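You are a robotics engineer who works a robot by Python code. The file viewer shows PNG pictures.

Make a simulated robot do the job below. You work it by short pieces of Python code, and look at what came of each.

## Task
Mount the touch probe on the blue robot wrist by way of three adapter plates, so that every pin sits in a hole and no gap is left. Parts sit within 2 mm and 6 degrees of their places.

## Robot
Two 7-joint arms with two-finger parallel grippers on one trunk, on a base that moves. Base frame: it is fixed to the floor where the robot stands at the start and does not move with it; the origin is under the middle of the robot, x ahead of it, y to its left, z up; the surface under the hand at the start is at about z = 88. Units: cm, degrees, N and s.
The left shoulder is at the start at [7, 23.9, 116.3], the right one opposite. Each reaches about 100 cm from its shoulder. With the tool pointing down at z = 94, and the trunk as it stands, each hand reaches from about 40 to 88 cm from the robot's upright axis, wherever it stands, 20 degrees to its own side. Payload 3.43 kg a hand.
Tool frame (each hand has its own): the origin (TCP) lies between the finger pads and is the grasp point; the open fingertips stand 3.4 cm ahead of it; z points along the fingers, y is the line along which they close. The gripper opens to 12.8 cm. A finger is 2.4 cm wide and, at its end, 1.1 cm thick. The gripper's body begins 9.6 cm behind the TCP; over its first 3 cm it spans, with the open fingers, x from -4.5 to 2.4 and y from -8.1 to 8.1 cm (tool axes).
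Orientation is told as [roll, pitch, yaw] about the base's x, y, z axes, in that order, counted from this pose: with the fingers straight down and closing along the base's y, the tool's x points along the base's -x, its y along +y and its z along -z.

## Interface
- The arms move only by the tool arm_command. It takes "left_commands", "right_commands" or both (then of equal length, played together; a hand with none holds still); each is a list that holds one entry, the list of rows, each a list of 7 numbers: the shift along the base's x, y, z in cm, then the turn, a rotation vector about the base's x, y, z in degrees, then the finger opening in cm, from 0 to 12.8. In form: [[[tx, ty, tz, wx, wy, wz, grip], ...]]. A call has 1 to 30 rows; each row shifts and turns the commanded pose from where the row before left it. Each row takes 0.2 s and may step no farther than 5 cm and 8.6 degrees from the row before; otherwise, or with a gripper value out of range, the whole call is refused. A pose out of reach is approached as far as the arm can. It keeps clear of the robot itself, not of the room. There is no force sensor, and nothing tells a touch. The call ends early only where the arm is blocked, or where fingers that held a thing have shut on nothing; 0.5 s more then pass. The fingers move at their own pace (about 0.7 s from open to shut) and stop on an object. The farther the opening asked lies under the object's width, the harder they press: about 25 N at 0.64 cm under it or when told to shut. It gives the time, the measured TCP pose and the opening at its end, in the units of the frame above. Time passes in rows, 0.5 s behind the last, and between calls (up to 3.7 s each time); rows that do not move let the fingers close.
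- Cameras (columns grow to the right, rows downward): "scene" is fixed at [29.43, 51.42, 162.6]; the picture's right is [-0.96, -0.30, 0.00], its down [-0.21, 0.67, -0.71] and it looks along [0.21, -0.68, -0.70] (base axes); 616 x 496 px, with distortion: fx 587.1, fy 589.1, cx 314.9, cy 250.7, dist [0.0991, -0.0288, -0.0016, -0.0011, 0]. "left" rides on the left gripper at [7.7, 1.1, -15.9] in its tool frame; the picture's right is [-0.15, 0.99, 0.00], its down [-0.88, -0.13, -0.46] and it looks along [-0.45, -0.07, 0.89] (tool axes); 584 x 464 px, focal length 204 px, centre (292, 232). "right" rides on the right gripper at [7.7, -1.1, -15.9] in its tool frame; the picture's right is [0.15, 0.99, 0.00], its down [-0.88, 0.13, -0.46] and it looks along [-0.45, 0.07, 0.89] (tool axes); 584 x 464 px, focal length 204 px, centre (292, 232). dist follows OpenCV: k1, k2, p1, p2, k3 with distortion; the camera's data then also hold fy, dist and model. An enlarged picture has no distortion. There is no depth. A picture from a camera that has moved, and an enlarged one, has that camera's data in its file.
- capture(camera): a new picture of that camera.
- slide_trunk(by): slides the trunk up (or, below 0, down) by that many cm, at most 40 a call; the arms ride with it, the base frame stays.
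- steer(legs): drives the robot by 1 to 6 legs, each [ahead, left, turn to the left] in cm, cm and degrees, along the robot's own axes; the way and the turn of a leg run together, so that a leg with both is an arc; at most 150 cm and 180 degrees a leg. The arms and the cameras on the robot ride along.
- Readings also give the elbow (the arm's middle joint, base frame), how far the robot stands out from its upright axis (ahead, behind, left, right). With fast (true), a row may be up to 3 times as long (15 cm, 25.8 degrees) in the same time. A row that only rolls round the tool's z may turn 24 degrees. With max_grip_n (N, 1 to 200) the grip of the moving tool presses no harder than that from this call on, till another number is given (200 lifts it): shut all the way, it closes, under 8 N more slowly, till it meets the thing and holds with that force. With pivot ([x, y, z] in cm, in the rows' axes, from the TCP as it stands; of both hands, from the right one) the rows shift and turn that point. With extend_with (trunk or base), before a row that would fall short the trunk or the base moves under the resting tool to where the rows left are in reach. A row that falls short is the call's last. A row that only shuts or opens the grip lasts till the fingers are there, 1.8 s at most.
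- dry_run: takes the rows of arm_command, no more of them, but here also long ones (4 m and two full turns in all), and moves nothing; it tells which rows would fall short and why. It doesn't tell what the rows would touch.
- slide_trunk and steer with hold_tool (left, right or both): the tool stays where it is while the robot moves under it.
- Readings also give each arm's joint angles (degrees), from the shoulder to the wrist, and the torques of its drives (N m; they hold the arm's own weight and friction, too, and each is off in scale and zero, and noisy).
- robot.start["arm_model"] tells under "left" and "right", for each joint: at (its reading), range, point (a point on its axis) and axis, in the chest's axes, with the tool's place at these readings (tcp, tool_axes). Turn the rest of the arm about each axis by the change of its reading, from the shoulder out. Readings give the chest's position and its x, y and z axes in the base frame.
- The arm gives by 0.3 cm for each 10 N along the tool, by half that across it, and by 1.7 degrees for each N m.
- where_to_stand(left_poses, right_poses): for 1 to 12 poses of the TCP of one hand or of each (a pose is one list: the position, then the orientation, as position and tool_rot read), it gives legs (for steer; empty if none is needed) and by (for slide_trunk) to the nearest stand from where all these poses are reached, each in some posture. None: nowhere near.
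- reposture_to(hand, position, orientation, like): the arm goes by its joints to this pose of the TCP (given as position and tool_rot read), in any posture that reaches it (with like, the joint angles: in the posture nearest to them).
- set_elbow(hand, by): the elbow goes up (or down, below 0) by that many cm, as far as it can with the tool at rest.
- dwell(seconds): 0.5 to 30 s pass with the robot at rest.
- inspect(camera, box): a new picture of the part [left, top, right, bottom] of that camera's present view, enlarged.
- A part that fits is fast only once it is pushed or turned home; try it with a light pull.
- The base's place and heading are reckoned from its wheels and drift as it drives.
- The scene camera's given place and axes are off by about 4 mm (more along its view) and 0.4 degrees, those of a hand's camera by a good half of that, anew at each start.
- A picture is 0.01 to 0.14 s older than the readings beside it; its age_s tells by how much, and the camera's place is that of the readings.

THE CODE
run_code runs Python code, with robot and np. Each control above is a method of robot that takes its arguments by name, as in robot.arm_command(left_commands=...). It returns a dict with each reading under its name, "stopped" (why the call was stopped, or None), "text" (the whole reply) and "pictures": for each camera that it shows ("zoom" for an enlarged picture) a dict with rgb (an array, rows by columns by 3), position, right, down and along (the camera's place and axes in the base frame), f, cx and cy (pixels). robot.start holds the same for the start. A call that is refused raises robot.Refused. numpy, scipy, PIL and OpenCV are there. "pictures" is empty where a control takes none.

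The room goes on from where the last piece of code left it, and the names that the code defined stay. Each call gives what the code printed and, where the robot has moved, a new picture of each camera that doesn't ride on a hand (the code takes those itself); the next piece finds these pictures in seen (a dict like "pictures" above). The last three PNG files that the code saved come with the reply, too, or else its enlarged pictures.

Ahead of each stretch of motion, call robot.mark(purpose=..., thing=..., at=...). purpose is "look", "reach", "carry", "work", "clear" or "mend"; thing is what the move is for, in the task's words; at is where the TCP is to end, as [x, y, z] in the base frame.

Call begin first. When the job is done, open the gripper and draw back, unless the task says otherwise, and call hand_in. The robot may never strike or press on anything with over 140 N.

Request:
begin()

```text
The code runs in /workdir/runs/start0.
time_s: 0.0
left_position: [62.66, 22.59, 115.74]
left_tool_rot: [0.1, 0.0, 0.0]
left_finger_gap: 12.8
left_joint angles: [101.7, 35.1, -71.5, 87.9, -80.6, 115.2, -123.6]
left_joint torques: [29.01, -3.88, 9.91, -4.8, -0.13, 0.03, 0.32]
left_elbow: [42.58, 46.28, 124.57]
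right_position: [44.91, -26.5, 123.23]
right_tool_rot: [0.0, 0.0, 0.0]
right_finger_gap: 12.81
right_joint angles: [117.4, 49.1, -73.5, 112.6, -56.4, 115.1, -106.2]
right_joint torques: [16.9, -4.41, 7.38, -3.27, 0.21, 0.05, 0.02]
right_elbow: [33.65, -54.12, 131.26]
trunk travel left (down, up): [-64.3, 29.7]
robot x, y, heading: [-0.36, -0.01, 0.1]
stands out: [68.4, 29.9, 54.4, 62.2]
chest position: [0.47, -0.03, 116.25]
chest axes: [[1.0, 0.0, -0.0041], [0.0, 1.0, 0.0003], [0.0041, -0.0003, 1.0]]
at 0 s; pictures: scene
```

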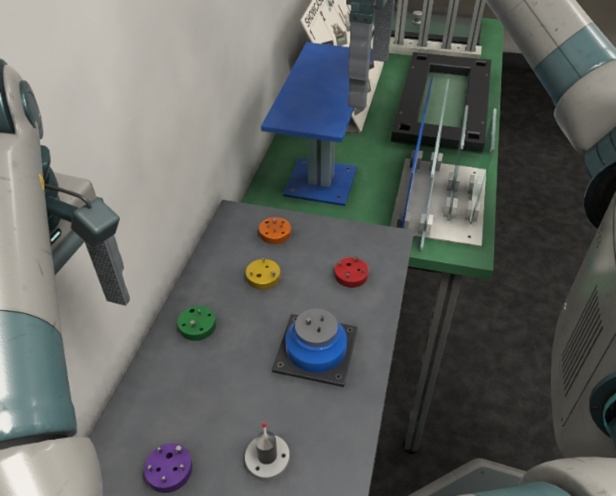

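```python
from PIL import Image
import cv2, json
print(robot.start.keys())
print(robot.start['text'])
p=robot.start['pictures']['scene']
print({k:v for k,v in p.items() if k!='rgb'})
def sv(a,n): Image.fromarray(np.asarray(a).astype(np.uint8)).save(n)
Z={}
for n,(u,v) in dict(orange=(275,230),yellow=(263,273),red=(351,271),green=(197,322),purple=(167,466),probe=(267,450),wrist=(316,335)).items():
    h=50 if n in('wrist','probe') else 40
    b=[u-h,max(0,v-h),u+h,v+h]
    if b[3]>496: b[1]-=b[3]-496; b[3]=496
    r=robot.inspect(camera='scene',box=b)
    Z[n]=r['pictures']['zoom']
    print(n,Z[n]['rgb'].shape,{k:v for k,v in Z[n].items() if k!='rgb'})
    sv(Z[n]['rgb'],f'z_{n}.png')
for c in ['left','right']:
    r=robot.capture(camera=c); Z[c]=r['pictures'][c]; sv(Z[c]['rgb'],c+'.png')
    print({k:v for k,v in Z[c].items() if k!='rgb'})
```

```text
dict_keys(['stopped', 'text', 'time_s', 'left_position', 'left_tool_rot', 'left_finger_gap', 'left_joint angles', 'left_joint torques', 'left_elbow', 'right_position', 'right_tool_rot', 'right_finger_gap', 'right_joint angles', 'right_joint torques', 'right_elbow', 'trunk travel left (down, up)', 'robot x, y, heading', 'stands out', 'chest position', 'chest axes', 'pictures', 'arm_model'])
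time_s: 0.0
left_position: [62.66, 22.59, 115.74]
left_tool_rot: [0.1, 0.0, 0.0]
left_finger_gap: 12.8
left_joint angles: [101.7, 35.1, -71.5, 87.9, -80.6, 115.2, -123.6]
left_joint torques: [29.01, -3.88, 9.91, -4.8, -0.13, 0.03, 0.32]
left_elbow: [42.58, 46.28, 124.57]
right_position: [44.91, -26.5, 123.23]
right_tool_rot: [0.0, 0.0, 0.0]
right_finger_gap: 12.81
right_joint angles: [117.4, 49.1, -73.5, 112.6, -56.4, 115.1, -106.2]
right_joint torques: [16.9, -4.41, 7.38, -3.27, 0.21, 0.05, 0.02]
right_elbow: [33.65, -54.12, 131.26]
trunk travel left (down, up): [-64.3, 29.7]
robot x, y, heading: [-0.36, -0.01, 0.1]
stands out: [68.4, 29.9, 54.4, 62.2]
chest position: [0.47, -0.03, 116.25]
chest axes: [[1.0, 0.0, -0.0041], [0.0, 1.0, 0.0003], [0.0041, -0.0003, 1.0]]
{'position': array([ 29.43,  51.42, 162.6 ]), 'right': array([-0.9551, -0.2962,  0.    ]), 'down': array([-0.2083,  0.6717, -0.7109]), 'along': array([ 0.2106, -0.679 , -0.7033]), 'f': 587.1, 'cx': 314.9, 'cy': 250.7, 'fy': 589.1, 'dist': array([ 0.0991, -0.0288, -0.0016, -0.0011,  0.    ]), 'model': 'radial', 'age_s': 0.025}
orange (500, 616, 3) {'position': array([ 29.43,  51.42, 162.6 ]), 'right': array([-0.9551, -0.2962,  0.    ]), 'down': array([-0.2083,  0.6717, -0.7109]), 'along': array([ 0.2106, -0.679 , -0.7033]), 'f': 3691.1, 'cx': 558.2, 'cy': 379.7, 'age_s': 0.025}
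yellow (500, 616, 3) {'position': array([ 29.43,  51.42, 162.6 ]), 'right': array([-0.9551, -0.2962,  0.    ]), 'down': array([-0.2083,  0.6717, -0.7109]), 'along': array([ 0.2106, -0.679 , -0.7033]), 'f': 3687.4, 'cx': 633.1, 'cy': 110.9, 'age_s': 0.025}
red (500, 616, 3) {'position': array([ 29.43,  51.42, 162.6 ]), 'right': array([-0.9551, -0.2962,  0.    ]), 'down': array([-0.2083,  0.6717, -0.7109]), 'along': array([ 0.2106, -0.679 , -0.7033]), 'f': 3687.4, 'cx': 81.6, 'cy': 123.0, 'age_s': 0.025}
green (500, 616, 3) {'position': array([ 29.43,  51.42, 162.6 ]), 'right': array([-0.9551, -0.2962,  0.    ]), 'down': array([-0.2083,  0.6717, -0.7109]), 'along': array([ 0.2106, -0.679 , -0.7033]), 'f': 3698.6, 'cx': 1045.5, 'cy': -195.4, 'age_s': 0.025}
purple (500, 616, 3) {'position': array([ 29.43,  51.42, 162.6 ]), 'right': array([-0.9551, -0.2962,  0.    ]), 'down': array([-0.2083,  0.6717, -0.7109]), 'along': array([ 0.2106, -0.679 , -0.7033]), 'f': 3759.4, 'cx': 1238.4, 'cy': -1039.2, 'age_s': 0.025}
probe (500, 616, 3) {'position': array([ 29.43,  51.42, 162.6 ]), 'right': array([-0.9551, -0.2962,  0.    ]), 'down': array([-0.2083,  0.6717, -0.7109]), 'along': array([ 0.2106, -0.679 , -0.7033]), 'f': 3015.6, 'cx': 551.6, 'cy': -738.3, 'age_s': 0.025}
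wrist (500, 616, 3) {'position': array([ 29.43,  51.42, 162.6 ]), 'right': array([-0.9551, -0.2962,  0.    ]), 'down': array([-0.2083,  0.6717, -0.7109]), 'along': array([ 0.2106, -0.679 , -0.7033]), 'f': 2961.9, 'cx': 302.2, 'cy': -172.3, 'age_s': 0.025}
{'position': array([ 55.11,  23.71, 131.72]), 'right': array([ 0.1468,  0.9892, -0.0018]), 'down': array([ 0.8813, -0.13  ,  0.4544]), 'along': array([ 0.4492, -0.0683, -0.8908]), 'f': 203.6, 'cx': 292.0, 'cy': 232.0, 'age_s': 0.038}
{'position': array([ 37.31, -27.73, 139.34]), 'right': array([-1.478e-01,  9.890e-01,  2.000e-04]), 'down': array([0.881 , 0.1316, 0.4545]), 'along': array([ 0.4494,  0.0674, -0.8907]), 'f': 203.6, 'cx': 292.0, 'cy': 232.0, 'age_s': 0.029}
at 0 s; pictures: z_wrist.png, left.png, right.png
```

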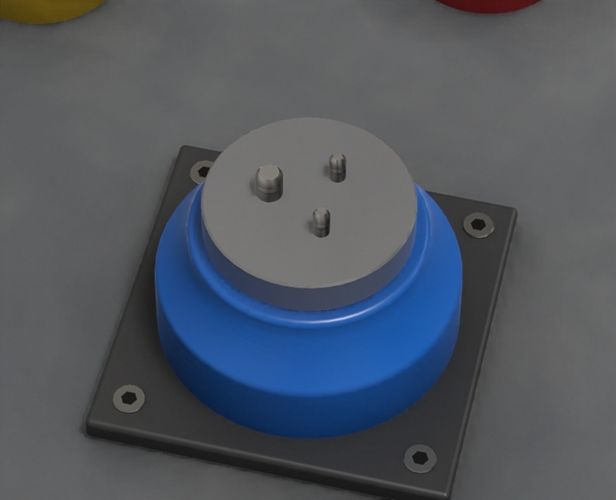

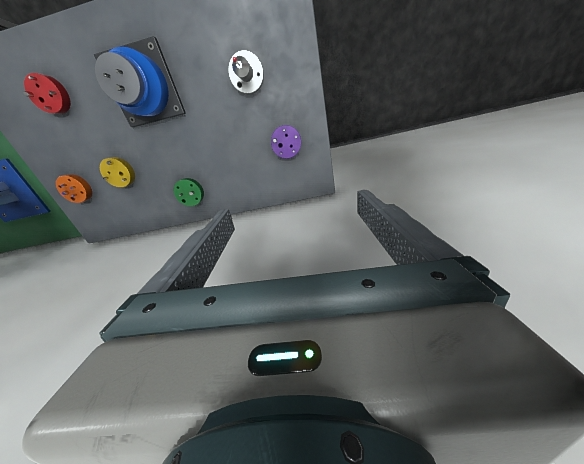

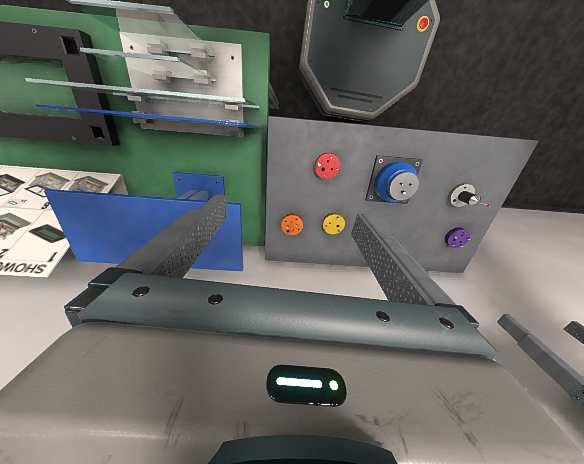

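View /workdir/runs/start0/z_orange.png

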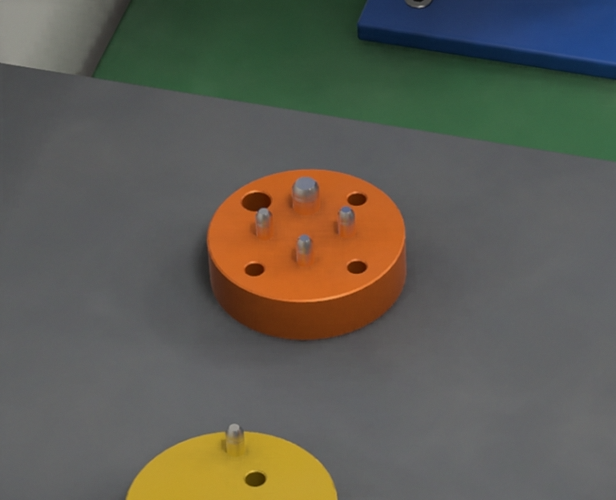

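View /workdir/runs/start0/z_yellow.png

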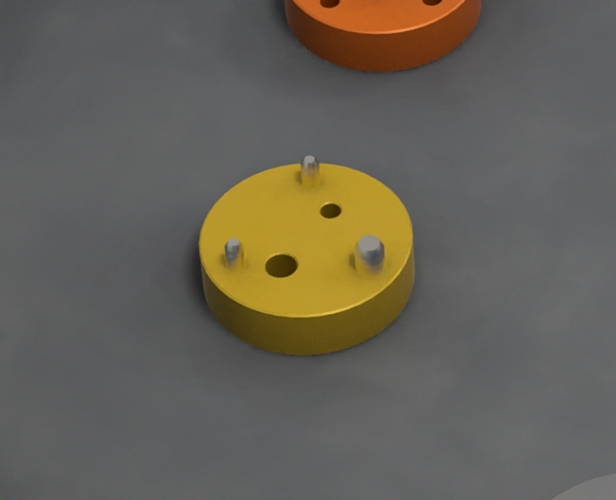

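View /workdir/runs/start0/z_red.png

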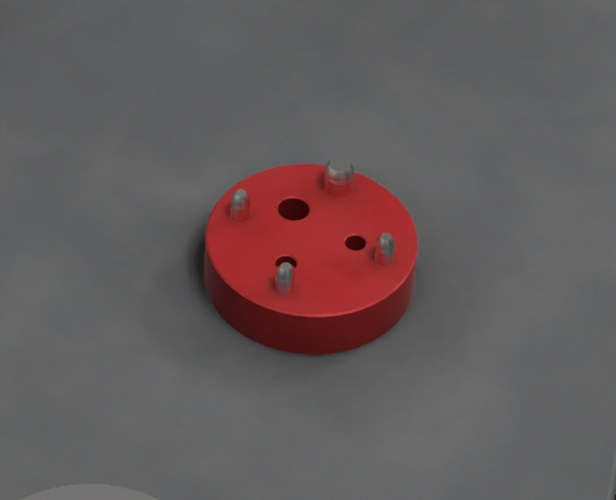

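View /workdir/runs/start0/z_green.png

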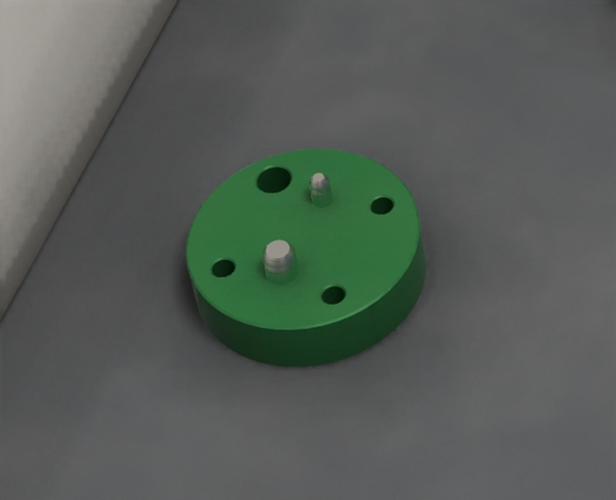

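View /workdir/runs/start0/z_purple.png

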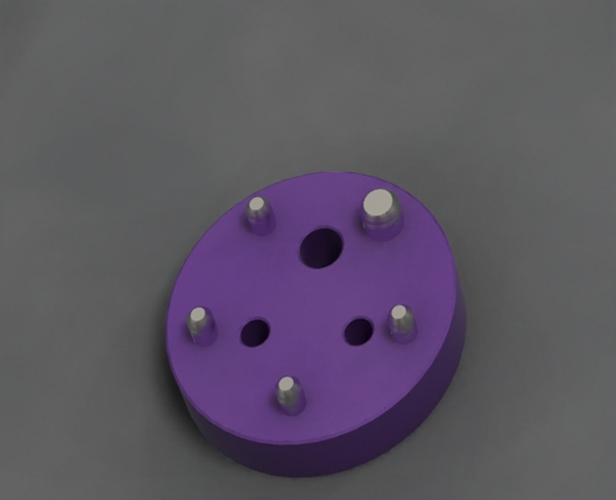

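View /workdir/runs/start0/z_probe.png

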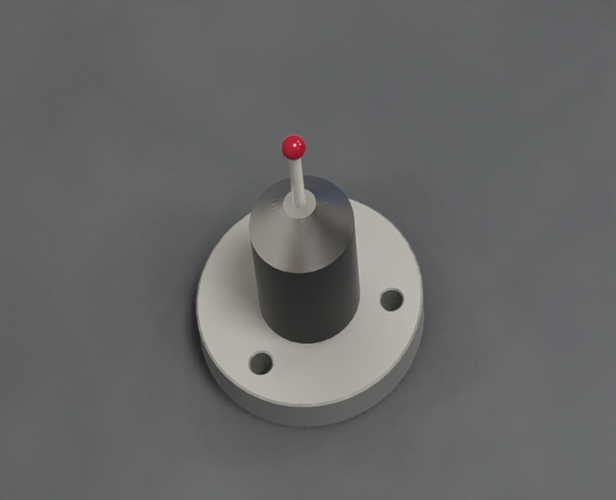

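```python
L={};R={}
for n,(u,v) in dict(orange=(73,189),yellow=(117,172),red=(46,93),green=(188,192),purple=(286,142),probe=(245,72),wrist=(125,78)).items():
    h=40
    r=robot.inspect(camera='left',box=[max(0,u-h),v-h,u+h,v+h]); L[n]=r['pictures']['zoom']; sv(L[n]['rgb'],f'l_{n}.png')
    print(n,L[n]['rgb'].shape,L[n]['f'],L[n]['cx'],L[n]['cy'],L[n]['position'])
for n,(u,v) in dict(orange=(291,225),yellow=(333,224),red=(327,166),purple=(457,237),probe=(467,197),wrist=(400,182)).items():
    h=36
    r=robot.inspect(camera='right',box=[max(0,u-h),v-h,u+h,v+h]); R[n]=r['pictures']['zoom']; sv(R[n]['rgb'],f'r_{n}.png')
    print(n,R[n]['rgb'].shape,R[n]['f'],R[n]['cx'],R[n]['cy'])
sv(np.vstack([np.hstack([L['wrist']['rgb'],L['red']['rgb']]),np.hstack([L['green']['rgb'],L['yellow']['rgb']])]),'a.png')
sv(np.vstack([np.hstack([R['wrist']['rgb'],R['red']['rgb']]),np.hstack([R['probe']['rgb'],R['yellow']['rgb']])]),'b.png')
sv(np.hstack([L['probe']['rgb'],L['purple']['rgb']]),'c.png')
```

```text
orange (464, 584, 3) 1180.9 1562.2 481.4 [ 55.11  23.71 131.72]
yellow (464, 584, 3) 1180.9 1307.0 580.0 [ 55.11  23.71 131.72]
red (464, 584, 3) 1180.9 1693.6 1038.2 [ 55.11  23.71 131.72]
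green (464, 584, 3) 1180.9 895.2 464.0 [ 55.11  23.71 131.72]
purple (464, 584, 3) 1180.9 326.8 754.0 [ 55.11  23.71 131.72]
probe (464, 584, 3) 1180.9 564.6 1160.0 [ 55.11  23.71 131.72]
wrist (464, 584, 3) 1180.9 1260.6 1125.2 [ 55.11  23.71 131.72]
orange (464, 584, 3) 1312.1 298.4 277.1
yellow (464, 584, 3) 1312.1 27.8 283.6
red (464, 584, 3) 1312.1 66.4 657.3
purple (464, 584, 3) 1312.1 -771.3 199.8
probe (464, 584, 3) 1312.1 -835.8 457.6
wrist (464, 584, 3) 1312.1 -404.0 554.2
at 0 s; pictures: a.png, b.png, c.png
```

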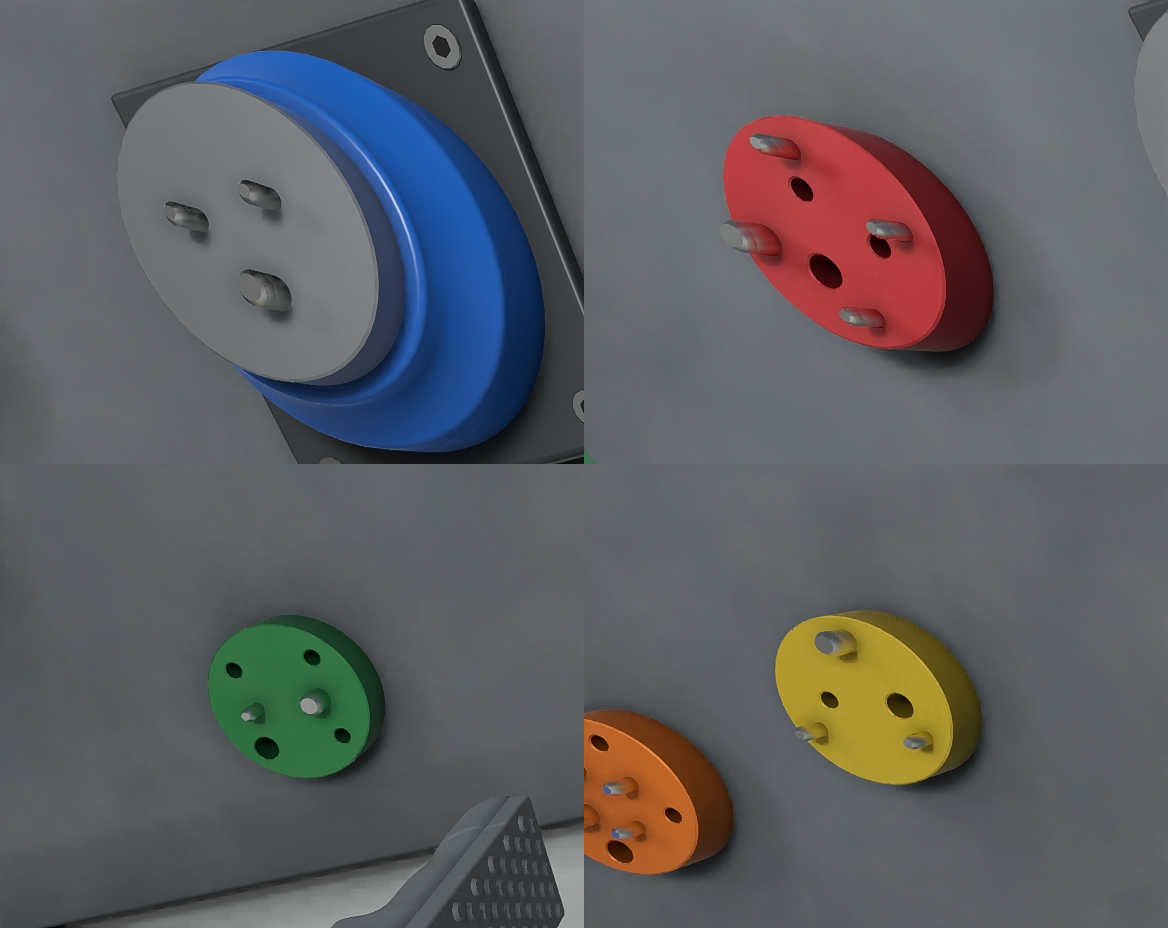

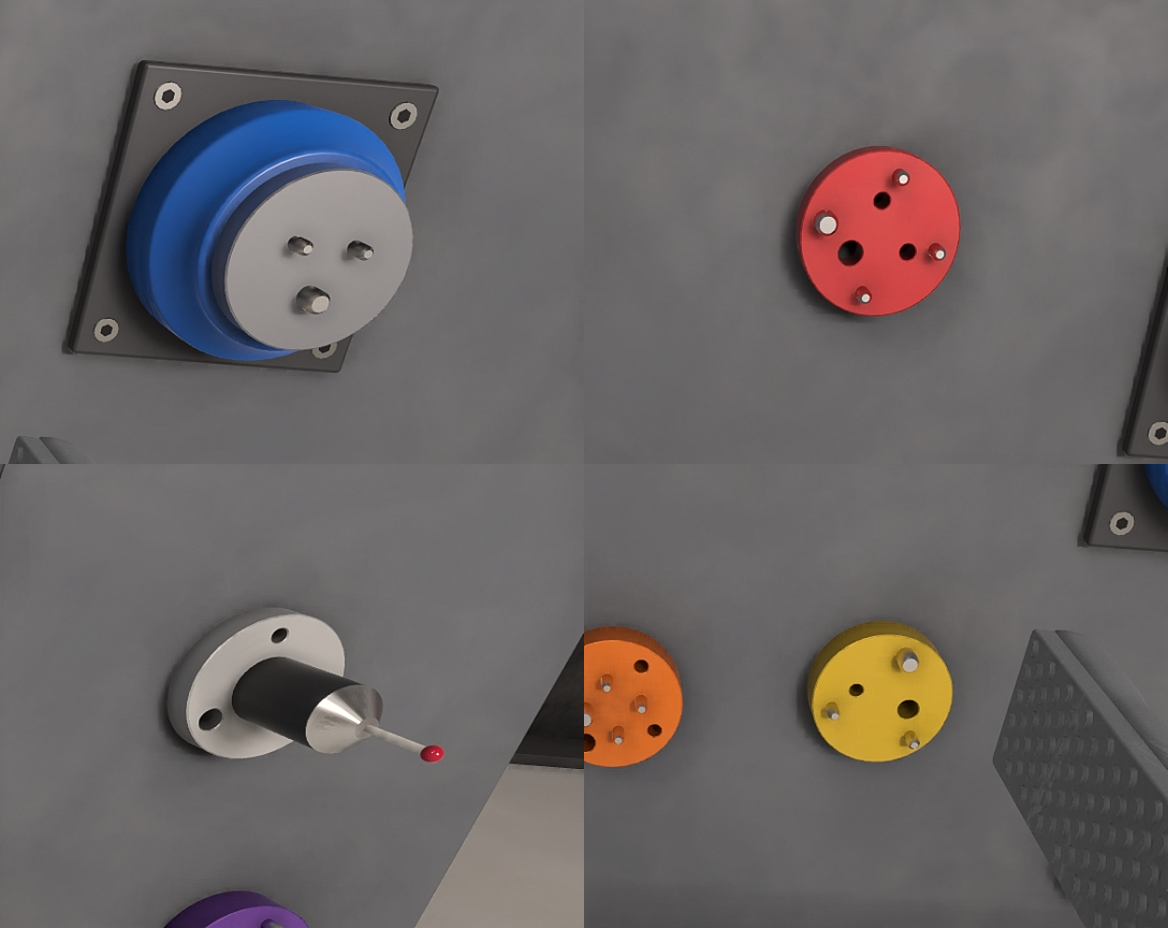

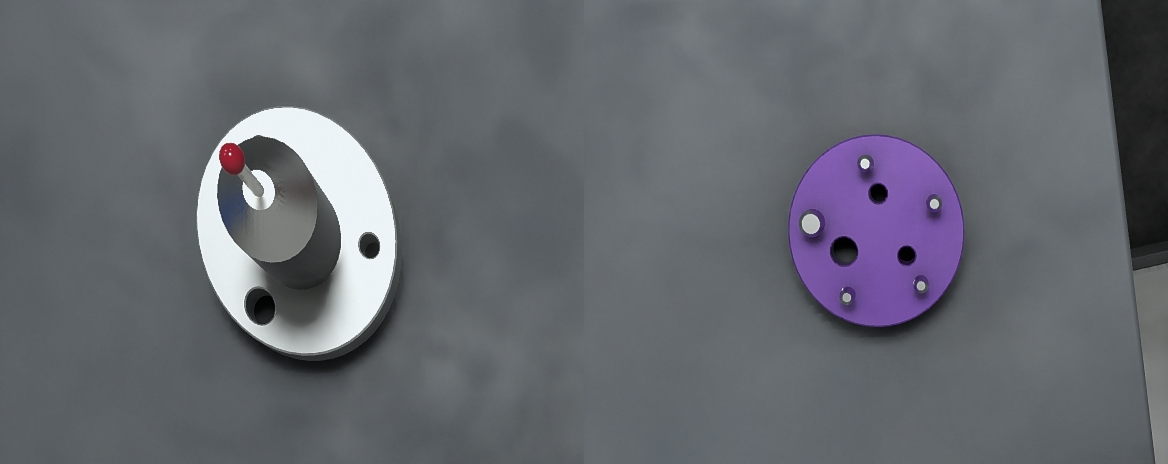

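```python
from scipy.optimize import least_squares
from scipy.spatial.transform import Rotation as Rot
np.set_printoptions(precision=3,suppress=True,linewidth=150)
def camRT(p):
    M=np.array([p['right'],p['down'],p['along']],float).T
    U,S,Vt=np.linalg.svd(M); return U@Vt,np.array(p['position'],float)
def ray(p,uv):
    M,t=camRT(p); d=M@np.array([(uv[0]-p['cx'])/p['f'],(uv[1]-p['cy'])/p['f'],1]); return t,d/np.linalg.norm(d)
def tri(obs):
    A=np.zeros((3,3));b=np.zeros(3);rs=[ray(p,uv) for p,uv in obs]
    for t,d in rs:
        P=np.eye(3)-np.outer(d,d);A+=P;b+=P@t
    X=np.linalg.solve(A,b)
    return X,[float(np.linalg.norm(np.cross(X-t,d))) for t,d in rs]
F={
'w_pB':[('S','wrist',(269,171)),('L','wrist',(250,286)),('R','wrist',(320,303))],
'w_p1':[('S','wrist',(338,157)),('L','wrist',(170,212)),('R','wrist',(307,247))],
'w_p2':[('S','wrist',(321,212)),('L','wrist',(245,191)),('R','wrist',(368,253))],
'w_s1':[('S','wrist',(478,225)),('R','wrist',(168,96))],
'w_s2':[('S','wrist',(420,458)),('L','wrist',(442,46)),('R','wrist',(403,116))],
'r_hB':[('S','red',(293,208)),('L','red',(242,270)),('R','red',(267,252))],
'r_h1':[('S','red',(355,242)),('L','red',(217,188)),('R','red',(298,200))],
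'r_h2':[('S','red',(286,263)),('L','red',(296,246)),('R','red',(323,252))],
'r_pB':[('S','red',(339,165)),('L','red',(148,236)),('R','red',(243,225))],
'r_p1':[('S','red',(386,237)),('L','red',(173,142)),('R','red',(319,178))],
'r_p2':[('S','red',(285,267)),('L','red',(289,227)),('R','red',(356,254))],
'r_p3':[('S','red',(240,193)),('L','red',(262,316)),('R','red',(281,298))],
'y_hB':[('S','yellow',(281,265)),('L','yellow',(316,241)),('R','yellow',(324,245))],
'y_h1':[('S','yellow',(330,210)),('L','yellow',(245,235)),('R','yellow',(272,226))],
'y_pB':[('S','yellow',(370,243)),('L','yellow',(241,179)),('R','yellow',(326,199))],
'y_p1':[('S','yellow',(310,159)),('L','yellow',(216,270)),('R','yellow',(250,251))],
'y_p2':[('S','yellow',(233,243)),('L','yellow',(325,280)),('R','yellow',(330,281))],
'g_hB':[('S','green',(274,179)),('L','green',(266,283))],
'g_h1':[('S','green',(382,205)),('L','green',(233,206))],
'g_h2':[('S','green',(333,294)),('L','green',(312,193))],
'g_h3':[('S','green',(223,268)),('L','green',(342,271))],
'g_pB':[('S','green',(277,250)),('L','green',(309,242))],
'g_p1':[('S','green',(318,179)),('L','green',(246,252))],
'p_hB':[('S','purple',(321,247)),('L','purple',(260,251))],
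'p_h1':[('S','purple',(358,331)),('L','purple',(294,193))],
'p_h2':[('S','purple',(255,331)),('L','purple',(323,255))],
't_hB':[('L','probe',(260,305)),('R','probe',(210,255))],
't_h1':[('S','probe',(391,299)),('R','probe',(279,171))],
't_h2':[('S','probe',(260,363)),('L','probe',(369,245))],
't_ball':[('S','probe',(293,147)),('L','probe',(231,158)),('R','probe',(432,289))],
}
PIC={'S':Z,'L':L,'R':R}
X0={}
for k,o in F.items():
    X,e=tri([(PIC[c][n],uv) for c,n,uv in o]);X0[k]=X;print(k,X,np.array(e))
keys=list(F)
def projc(p,c,X):
    M,t=camRT(p); t=t+M@c[:3]; M=M@Rot.from_rotvec(np.radians(c[3:])).as_matrix()
    q=(np.atleast_2d(X)-t)@M
    return np.c_[p['cx']+p['f']*q[:,0]/q[:,2],p['cy']+p['f']*q[:,1]/q[:,2]]
def res(x):
    C=dict(S=x[:6],L=x[6:12],R=x[12:18]);P=x[18:].reshape(-1,3);r=[]
    for i,k in enumerate(keys):
        for c,n,uv in F[k]:
            r+=list((projc(PIC[c][n],C[c],P[i])[0]-np.array(uv)-0.5)/1.0)
    r+=list(x[:6]/np.array([.3,.3,.5,.3,.3,.3]))+list(x[6:18]/0.18)
    return np.array(r)
s=least_squares(res,np.r_[np.zeros(18),np.array([X0[k] for k in keys]).ravel()])
print(s.x[:18].reshape(3,6),np.sqrt(np.mean(s.fun**2)))
X1={k:s.x[18+3*i:21+3*i] for i,k in enumerate(keys)}
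for k in keys: print(k,X1[k])
print(robot.start['arm_model'])
```

```text
w_pB [46.292 -0.815 94.782] [0.552 0.557 0.149]
w_p1 [44.536 -1.992 94.722] [0.572 0.566 0.13 ]
w_p2 [44.419  0.122 94.75 ] [0.571 0.568 0.121]
w_s1 [41.179 -5.454 87.706] [0.062 0.062]
w_s2 [40.363  3.213 88.444] [0.612 0.618 0.123]
r_hB [ 44.674 -18.869  89.083] [0.62  0.619 0.258]
r_h1 [ 42.714 -18.145  89.076] [0.633 0.63  0.254]
r_h2 [ 44.351 -16.817  89.069] [0.622 0.629 0.264]
r_pB [ 43.73  -20.079  89.957] [0.641 0.635 0.272]
r_p1 [ 41.797 -17.745  89.955] [0.623 0.613 0.235]
r_p2 [ 44.134 -15.808  89.996] [0.622 0.623 0.245]
r_p3 [ 46.055 -18.157  89.987] [0.624 0.628 0.274]
y_hB [ 58.66  -11.688  89.177] [0.62  0.658 0.317]
y_h1 [ 58.115 -14.049  89.174] [0.632 0.667 0.331]
y_pB [ 56.293 -12.392  90.049] [0.599 0.629 0.286]
y_p1 [ 59.001 -14.932  90.052] [0.616 0.643 0.324]
y_p2 [ 59.865 -11.315  90.067] [0.617 0.646 0.315]
g_hB [65.321 -0.128 90.837] [0.626 0.626]
g_h1 [62.494 -0.287 90.667] [0.617 0.617]
g_h2 [62.608  2.346 90.204] [0.622 0.622]
g_h3 [65.551  2.345 90.118] [0.654 0.654]
g_pB [64.096  2.083 91.078] [0.636 0.636]
g_p1 [63.962  0.02  91.508] [0.62 0.62]
p_hB [58.184 21.407 88.365] [0.64 0.64]
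p_h1 [56.603 22.835 88.399] [0.646 0.646]
p_h2 [58.633 23.474 88.326] [0.63 0.63]
t_hB [47.361 15.717 89.43 ] [0.12 0.12]
t_h1 [44.188 17.568 88.35 ] [0.108 0.108]
t_h2 [46.542 19.679 88.522] [0.656 0.656]
t_ball [46.021 17.705 96.444] [0.596 0.616 0.041]
[[ 0.178 -0.234  0.385  0.407  0.229 -0.266]
 [ 0.164  0.126 -0.163 -0.267  0.061 -0.132]
 [-0.043 -0.134  0.186  0.273 -0.112  0.178]] 0.41050071395001414
w_pB [46.185 -1.292 94.916]
w_p1 [44.432 -2.467 94.879]
w_p2 [44.316 -0.356 94.891]
w_s1 [40.843 -6.079 88.656]
w_s2 [40.265  2.748 88.633]
r_hB [ 44.565 -19.262  89.406]
r_h1 [ 42.605 -18.536  89.413]
r_h2 [ 44.236 -17.224  89.378]
r_pB [ 43.614 -20.462  90.301]
r_p1 [ 41.694 -18.139  90.284]
r_p2 [ 44.021 -16.219  90.299]
r_p3 [ 45.935 -18.559  90.296]
y_hB [ 58.535 -12.136  89.364]
y_h1 [ 57.987 -14.487  89.383]
y_pB [ 56.175 -12.838  90.25 ]
y_p1 [ 58.876 -15.371  90.254]
y_p2 [ 59.74  -11.768  90.235]
g_hB [65.926 -1.662 89.402]
g_h1 [62.974 -1.773 89.315]
g_h2 [62.915  1.269 89.374]
g_h3 [65.91   1.3   89.327]
g_pB [64.484  0.926 90.13 ]
g_p1 [64.522 -1.512 90.084]
p_hB [57.963 21.143 89.321]
p_h1 [56.41  22.545 89.321]
p_h2 [58.377 23.197 89.386]
t_hB [47.415 15.738 88.905]
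t_h1 [43.888 16.677 88.924]
t_h2 [46.484 19.293 88.935]
t_ball [45.933 17.251 96.507]
{'left': {'at': [101.72, 35.14, -71.47, 87.92, -80.57, 115.24, -123.56], 'range': [[-66.0, 170.0], [-23.0, 147.0], [-147.0, 147.0], [2.0, 144.0], [-164.0, 164.0], [-115.0, 115.0], [-172.0, 172.0]], 'point': [[6.53, 16.36, 0.06], [6.53, 23.98, 0.06], [16.81, 31.38, 2.23], [42.33, 46.11, 8.69], [50.23, 39.96, 13.82], [61.61, 22.71, 23.67], [61.65, 22.71, 18.17]], 'axis': [[0.0, -1.0, 0.0003], [-0.2071, 0.0003, 0.9783], [-0.8, -0.5757, -0.1691], [0.3753, -0.2602, -0.8896], [-0.4969, 0.7537, -0.4301], [0.8334, 0.5527, 0.0058], [-0.0072, 0.0002, 1.0]], 'slides': [False, False, False, False, False, False, False], 'tcp': [61.77, 22.7, 0.07], 'tool_axes': [[-1.0, 0.0001, -0.0072], [0.0001, 1.0, -0.0002], [0.0072, -0.0002, -1.0]]}, 'right': {'at': [117.38, 49.14, -73.49, 112.58, -56.44, 115.12, -106.16], 'range': [[-66.0, 170.0], [-23.0, 147.0], [-147.0, 147.0], [2.0, 144.0], [-164.0, 164.0], [-115.0, 115.0], [-172.0, 172.0]], 'point': [[6.53, -16.29, 0.07], [6.53, -23.91, 0.07], [13.98, -33.63, 3.97], [33.03, -54.26, 14.99], [38.1, -46.39, 21.23], [43.8, -26.48, 30.98], [43.84, -26.48, 25.48]], 'axis': [[0.0, -1.0, 0.0003], [0.4634, -0.0003, -0.8861], [0.5797, -0.7563, 0.3034], [-0.6348, -0.1857, 0.75], [0.2491, 0.8697, 0.4262], [-0.9604, 0.2785, -0.0069], [0.0072, -0.0003, -1.0]], 'slides': [False, False, False, False, False, False, False], 'tcp': [43.97, -26.49, 7.38], 'tool_axes': [[-1.0, 0.0001, -0.0072], [0.0001, 1.0, -0.0003], [0.0072, -0.0003, -1.0]]}}
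at 0 s; pictures: none, as the robot has not moved
```

```python
CC=dict(S=s.x[:6].copy(),L=s.x[6:12].copy(),R=s.x[12:18].copy())
def rayc(p,c,uv):
    M,t=camRT(p); t=t+M@c[:3]; M=M@Rot.from_rotvec(np.radians(c[3:])).as_matrix()
    if 'dist' in p:
        K=np.array([[p['f'],0,p['cx']],[0,p['fy'],p['cy']],[0,0,1]])
        xy=cv2.undistortPoints(np.array([[uv]],float),K,np.array(p['dist']))[0,0]
    else: xy=[(uv[0]-p['cx'])/p['f'],(uv[1]-p['cy'])/p['f']]
    d=M@np.array([xy[0],xy[1],1]); return t,d/np.linalg.norm(d)
def onz(p,c,uv,z):
    t,d=rayc(p,c,uv); return t+d*(z-t[2])/d[2]
def tric(obs):
    A=np.zeros((3,3));b=np.zeros(3);rs=[rayc(*o) for o in obs]
    for t,d in rs:
        P=np.eye(3)-np.outer(d,d);A+=P;b+=P@t
    X=np.linalg.solve(A,b)
    return X,np.array([float(np.linalg.norm(np.cross(X-t,d))) for t,d in rs])
S0=robot.start['pictures']['scene']
print('tray',tric([(S0,CC['S'],(342,138)),(Z['right'],CC['R'],(241,204))]),tric([(S0,CC['S'],(262,127)),(Z['right'],CC['R'],(243,270))]))
print('table',tric([(S0,CC['S'],(222,201)),(Z['right'],CC['R'],(265,260)),(Z['left'],CC['L'],(88,243))]),tric([(S0,CC['S'],(413,230)),(Z['right'],CC['R'],(268,117))]))
print('table far-left',onz(Z['left'],CC['L'],(334,194),87.8))
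print('glass',tric([(S0,CC['S'],(403,228)),(Z['right'],CC['R'],(256,127))]))
print('wall/floor',onz(Z['left'],CC['L'],(400,133),0),onz(Z['left'],CC['L'],(560,97),0))
def rect(p,c,ctr,half=3.5,n=420):
    g=(np.arange(n)+.5)/n*2*half-half
    Xs,Ys=np.meshgrid(g,-g)
    P=np.c_[ctr[0]+Xs.ravel(),ctr[1]+Ys.ravel(),np.full(n*n,ctr[2])]
    uv=(projc(p,c,P)-.5).astype(np.float32)
    return cv2.remap(np.asarray(p['rgb']).astype(np.uint8),uv[:,0].reshape(n,n),uv[:,1].reshape(n,n),cv2.INTER_CUBIC)
ctr=dict(wrist=(44.98,-1.37,94.0),red=(43.8,-18.34,89.4),green=(64.43,-.22,89.36),yellow=(58.26,-13.31,89.37),probe=(45.93,17.24,88.92))
rows=[]
for n in ['wrist','red','yellow']:
    rows.append(np.hstack([rect(PIC[c][n],CC[c],ctr[n]) for c in 'SLR']))
sv(np.vstack(rows),'a.png')
```

```text
tray (array([ 50.668, -35.2  , 103.846]), array([0.078, 0.078])) (array([ 65.509, -34.309, 103.74 ]), array([0.01, 0.01]))
table (array([ 73.572, -30.756,  87.56 ]), array([0.219, 0.074, 0.188])) (array([ 35.658, -33.359,  87.708]), array([0.013, 0.013]))
table far-left [69.616 31.114 87.8  ]
glass (array([ 37.941, -36.261,  85.113]), array([0.079, 0.079]))
wall/floor [67.308 85.404  0.   ] [ 61.822 169.471   0.   ]
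at 0 s; pictures: a.png
```

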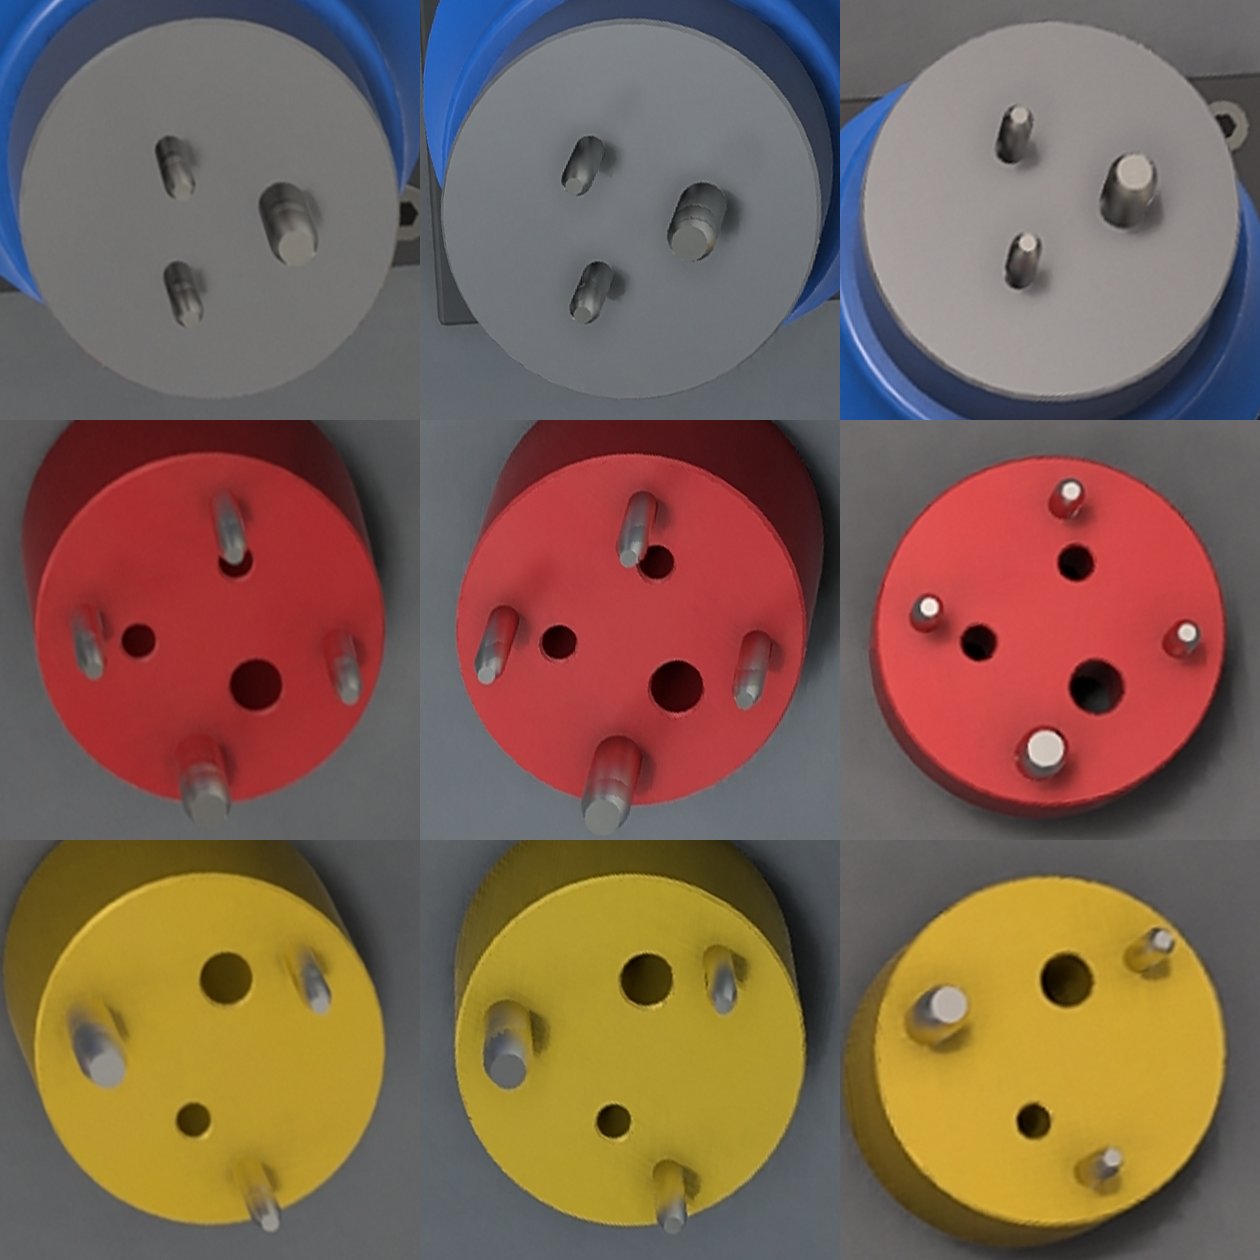

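```python
from scipy.ndimage import map_coordinates, gaussian_filter
RI,RO=1.2,2.15
def pat(n,rad,a0): return [(rad*np.cos(np.radians(a0+360*i/n)),rad*np.sin(np.radians(a0+360*i/n)),i==0) for i in range(n)]
PART=dict(wrist=dict(R=3.15,h=1.0,holes=[],pins=pat(3,RI,0),off=0),
 red=dict(R=2.9,h=1.6,holes=pat(3,RI,0),pins=pat(4,RO,-45),off=-45),
 green=dict(R=2.9,h=1.6,holes=pat(4,RO,0),pins=pat(2,RI,135),off=135),
 yellow=dict(R=2.9,h=1.6,holes=pat(2,RI,0),pins=pat(3,RO,90),off=90),
 purple=dict(R=2.9,h=1.6,holes=pat(3,RI,0),pins=pat(5,RO,-36),off=-36),
 probe=dict(R=2.9,h=1.2,holes=pat(3,RO,0),pins=[],off=0))
PH=0.9
def T6(p):
    T=np.eye(4);T[:3,3]=p[:3]
    Rz=Rot.from_euler('z',p[3],degrees=True).as_matrix()
    T[:3,:3]=Rz if len(p)<6 else Rot.from_rotvec(np.radians([p[4],p[5],0])).as_matrix()@Rz
    return T
def circles(n):
    P=PART[n];c=[('rim',0,0,-0.02,P['R']-0.015,72)]
    c+=[('hole',x,y,0,0.44 if b else 0.29,24) for x,y,b in P['holes']]
    c+=[('pin',x,y,PH,0.28 if b else 0.13,16) for x,y,b in P['pins']]
    return c
def cyls(n):
    P=PART[n];c=[(x,y,0,PH-0.05,(0.4 if b else 0.25)+0.06) for x,y,b in P['pins']]
    if n=='probe': c+=[(0,0,0,4.0,1.42),(0,0,0,4.8,0.9),(0,0,0,8,0.4)]
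    return c
def hitcyl(Pl,cl,cy):
    x,y,z0,z1,r=cy; d=cl-Pl
    t0=np.clip((z0-Pl[:,2])/d[:,2],0,1);t1=np.clip((z1-Pl[:,2])/d[:,2],0,1)
    o=Pl[:,:2]-[x,y];ts=np.clip(-(o*d[:,:2]).sum(1)/((d[:,:2]**2).sum(1)+1e-9),t0,t1)
    return (np.linalg.norm(o+d[:,:2]*ts[:,None],axis=1)<r)&(t1>t0)
def xf(T,P): return np.atleast_2d(P)@T[:3,:3].T+T[:3,3]
def camT(p,c):
    M,t=camRT(p);T=np.eye(4);T[:3,3]=t+M@c[:3];T[:3,:3]=M@Rot.from_rotvec(np.radians(c[3:])).as_matrix();return T
def edges(p,c,n,T,w=5,others=(),mask=None,thr=2.0,kinds=('rim','hole','pin')):
    if '_g' not in p: p['_g']=gaussian_filter(np.asarray(p['rgb']).astype(float),(0.8,0.8,0))
    im=p['_g'];H,W=im.shape[:2];cw=camT(p,c)[:3,3];cl=xf(np.linalg.inv(T),cw)[0];out=[]
    for k,x,y,z,r,N in circles(n):
        if k not in kinds: continue
        a=np.arange(N)*2*np.pi/N
        f=lambda a:np.c_[x+r*np.cos(a),y+r*np.sin(a),np.full(N,z)]
        Pl=f(a);Pw=xf(T,Pl);uv=projc(p,c,Pw);tg=projc(p,c,xf(T,f(a+1e-3)))-uv;tg/=np.linalg.norm(tg,axis=1)[:,None];nr=np.c_[tg[:,1],-tg[:,0]]
        ok=(uv[:,0]>w+2)&(uv[:,0]<W-w-2)&(uv[:,1]>w+2)&(uv[:,1]<H-w-2)
        if k!='pin':
            for cy in cyls(n): ok&=~hitcyl(Pl,cl,cy)
        for on,oT in others:
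            iT=np.linalg.inv(oT)
            for cy in cyls(on)+[(0,0,-PART[on]['h'],0,PART[on]['R']+0.12)]: ok&=~hitcyl(xf(iT,Pw),xf(iT,cw)[0],cy)
        if mask is not None: ok&=mask(Pw,cw)
        rpx=np.linalg.norm(uv-uv.mean(0),axis=1).min();ww=min(w,max(2,rpx*0.7))
        ss=np.arange(-ww,ww+.01,0.25)
        for i in np.where(ok)[0]:
            pr=0
            for o in(-1,0,1):
                q=uv[i]+ss[:,None]*nr[i]+o*tg[i]*(1.5 if k=='rim' else .5)-.5
                pr=pr+np.array([map_coordinates(im[...,j],[q[:,1],q[:,0]],order=1) for j in range(3)])/3
            g=gaussian_filter(np.linalg.norm(np.gradient(pr,.25,axis=1),axis=0),2,mode='nearest');j=g.argmax()
            if j in(0,len(ss)-1) or g[j]<thr: continue
            dj=.5*(g[j-1]-g[j+1])/(g[j-1]-2*g[j]+g[j+1]-1e-9)
            out.append(np.r_[Pl[i],uv[i]+(ss[j]+.25*dj)*nr[i],nr[i],dict(rim=.5,hole=1,pin=.7)[k]])
    return np.array(out).reshape(-1,8)
def eres(p,c,T,E): return ((projc(p,c,xf(T,E[:,:3]))-E[:,3:5])*E[:,5:7]).sum(1)*E[:,7]
def draw(p,c,items,Es=(),bottom=True):
    im=np.asarray(p['rgb']).astype(np.uint8).copy()
    for n,T in items:
        for k,x,y,z,r,N in circles(n)+([('b',0,0,-PART[n]['h'],PART[n]['R'],0)] if bottom else []):
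            a=np.linspace(0,2*np.pi,90 if r>1 else 16,endpoint=False)
            for u,v in projc(p,c,xf(T,np.c_[x+r*np.cos(a),y+r*np.sin(a),np.full(len(a),z)])):
                if 0<=u<im.shape[1] and 0<=v<im.shape[0]: im[int(v),int(u)]=(0,255,255)
    for E in Es:
        for u,v in E[:,3:5]: im[int(v),int(u)]=(255,0,255)
    return im
POSE=dict(wrist=[44.98,-1.37,94.0,3.8],red=[43.8,-18.34,89.4,-50.4],green=[64.43,-.22,89.36,-44],yellow=[58.26,-13.31,89.37,76.9],probe=[45.93,17.24,88.92,-45.2],purple=[57.58,22.3,89.34,-71.7])
POSE={k:np.array(v) for k,v in POSE.items()}
names=list(POSE)
for it in range(3):
    OB=[(c,n,edges(PIC[c][n],CC[c],n,T6(POSE[n]),w=5 if it==0 else 3)) for c in 'SLR' for n in names if n in PIC[c]]
    def res2(x):
        C=dict(S=x[:6],L=x[6:12],R=x[12:18]);P=dict(zip(names,x[18:].reshape(-1,4)))
        r=[eres(PIC[c][n],C[c],T6(P[n]),E) for c,n,E in OB]
        r+=[x[:6]/np.array([.3,.3,.5,.3,.3,.3]),x[6:18]/0.18]
        r+=[np.array([P[n][2]-P['red'][2] for n in('green','yellow','purple')])/0.02]
        return np.concatenate(r)
    s2=least_squares(res2,np.r_[CC['S'],CC['L'],CC['R'],np.array([POSE[n] for n in names]).ravel()],loss='soft_l1')
    CC=dict(S=s2.x[:6],L=s2.x[6:12],R=s2.x[12:18]);POSE=dict(zip(names,s2.x[18:].reshape(-1,4)))
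    print(np.sqrt(np.mean(s2.fun**2)))
print(CC);[print(n,POSE[n]) for n in names]
sv(np.vstack([np.hstack([draw(Z[n],CC['S'],[(n,T6(POSE[n]))]) for n in ns]) for ns in(('wrist','red'),('green','probe'))]),'a.png')
sv(np.vstack([np.hstack([draw(L[n],CC['L'],[(n,T6(POSE[n]))]) for n in ns]) for ns in(('wrist','red'),('yellow','purple'))]),'b.png')
```

```text
0.6036248142768754
0.5533374950368734
0.5504640002370922
{'S': array([ 0.242, -0.317,  0.631,  0.355,  0.057, -0.136]), 'L': array([ 0.069,  0.182, -0.176, -0.466,  0.23 , -0.051]), 'R': array([ 0.058, -0.128,  0.352,  0.054, -0.083,  0.188])}
wrist [45.2   -1.289 94.062  3.601]
red [ 44.047 -18.21   89.405 -50.616]
green [ 64.64   -0.183  89.397 -44.097]
yellow [ 58.461 -13.193  89.444  76.915]
probe [ 46.148  17.253  89.017 -44.946]
purple [ 57.786  22.293  89.413 -71.937]
at 0 s; pictures: a.png, b.png
```

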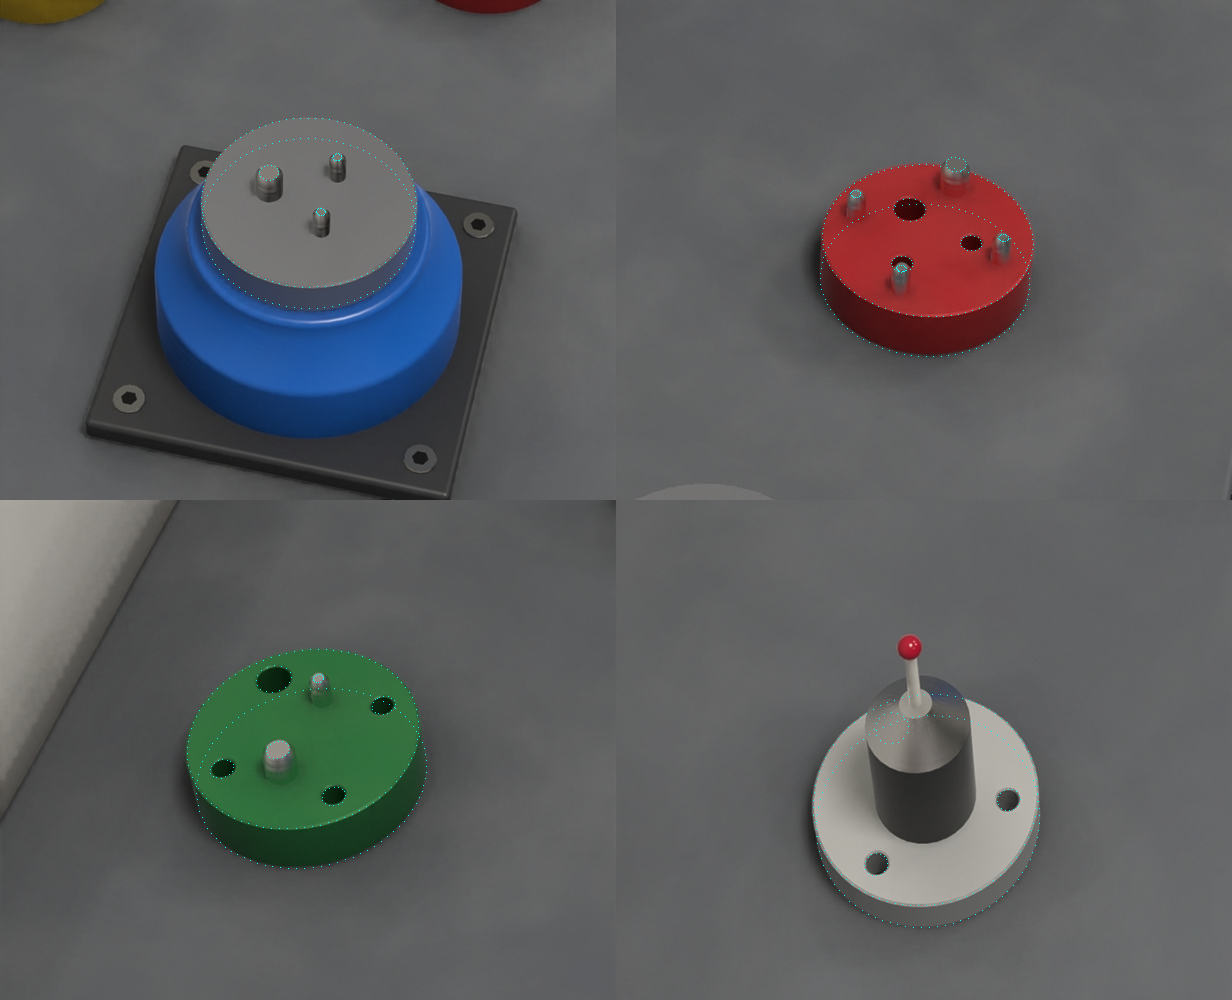

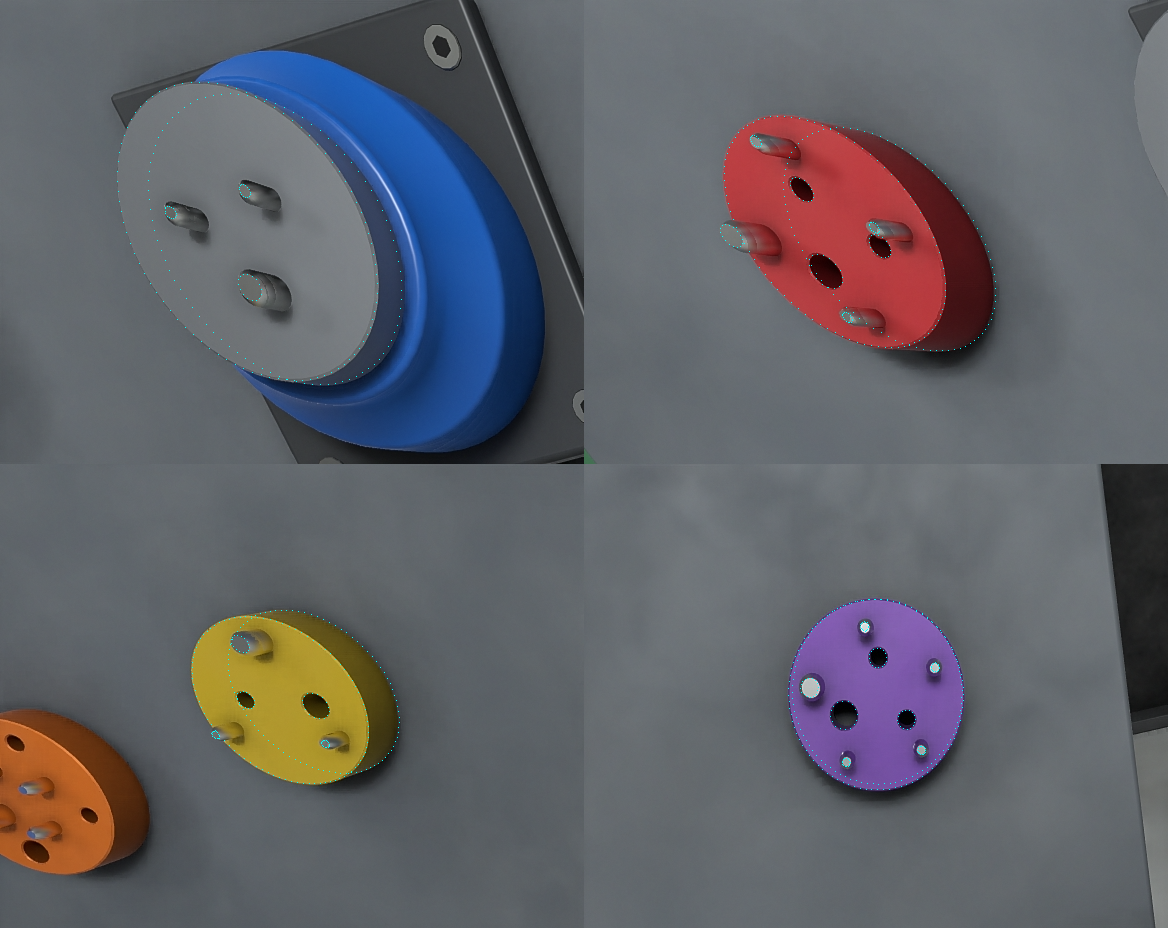

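```python
print('glass tops',tric([(S0,CC['S'],(447,79)),(Z['right'],CC['R'],(25,81))]),tric([(S0,CC['S'],(431,79)),(Z['right'],CC['R'],(37,105))]),tric([(S0,CC['S'],(422,249)),(Z['right'],CC['R'],(259,107))]))
CMD=dict(right=np.array([44.91,-26.5,123.23,0.,12.8]),left=np.array([62.66,22.59,115.74,0.,12.8]))
def dry(hand,poses):
    c=CMD[hand].copy();rows=[]
    for p in poses:
        rows.append([p[0]-c[0],p[1]-c[1],p[2]-c[2],0,0,p[3]-c[3],8.5]);c[:4]=p[:4]
    return robot.dry_run(**{hand+'_commands':[[list(map(float,r)) for r in rows]]})
r=dry('right',[[44.05,-18.2,96.5,-54],[44.05,-18.2,91.6,-54],[44.05,-18.2,100,-54],[45.2,-1.3,100,0],[45.2,-1.3,97.7,0],[45.2,-1.3,103,0],[64.6,-.2,100,-3],[64.6,-.2,91.6,-3],[64.6,-.2,102,-3],[45.2,-1.3,102,0],[58.5,-13.2,102,-17],[58.5,-13.2,91.6,-17],[58.5,-13.2,104,-17],[45.2,-1.3,104,0],[46.1,17.25,104,70],[46.1,17.25,93,70],[46.1,17.25,106,70],[45.2,-1.3,106,-61],[45.2,-1.3,103.7,-61],[45.2,-1.3,116,-61]])
print(r['text'])
```

```text
glass tops (array([ 36.925, -71.324,  98.529]), array([0.108, 0.108])) (array([ 40.28 , -71.372,  97.985]), array([0.164, 0.164])) (array([ 33.864, -36.353,  80.379]), array([0.016, 0.016]))
every row is in reach
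at 0 s; pictures: scene
```

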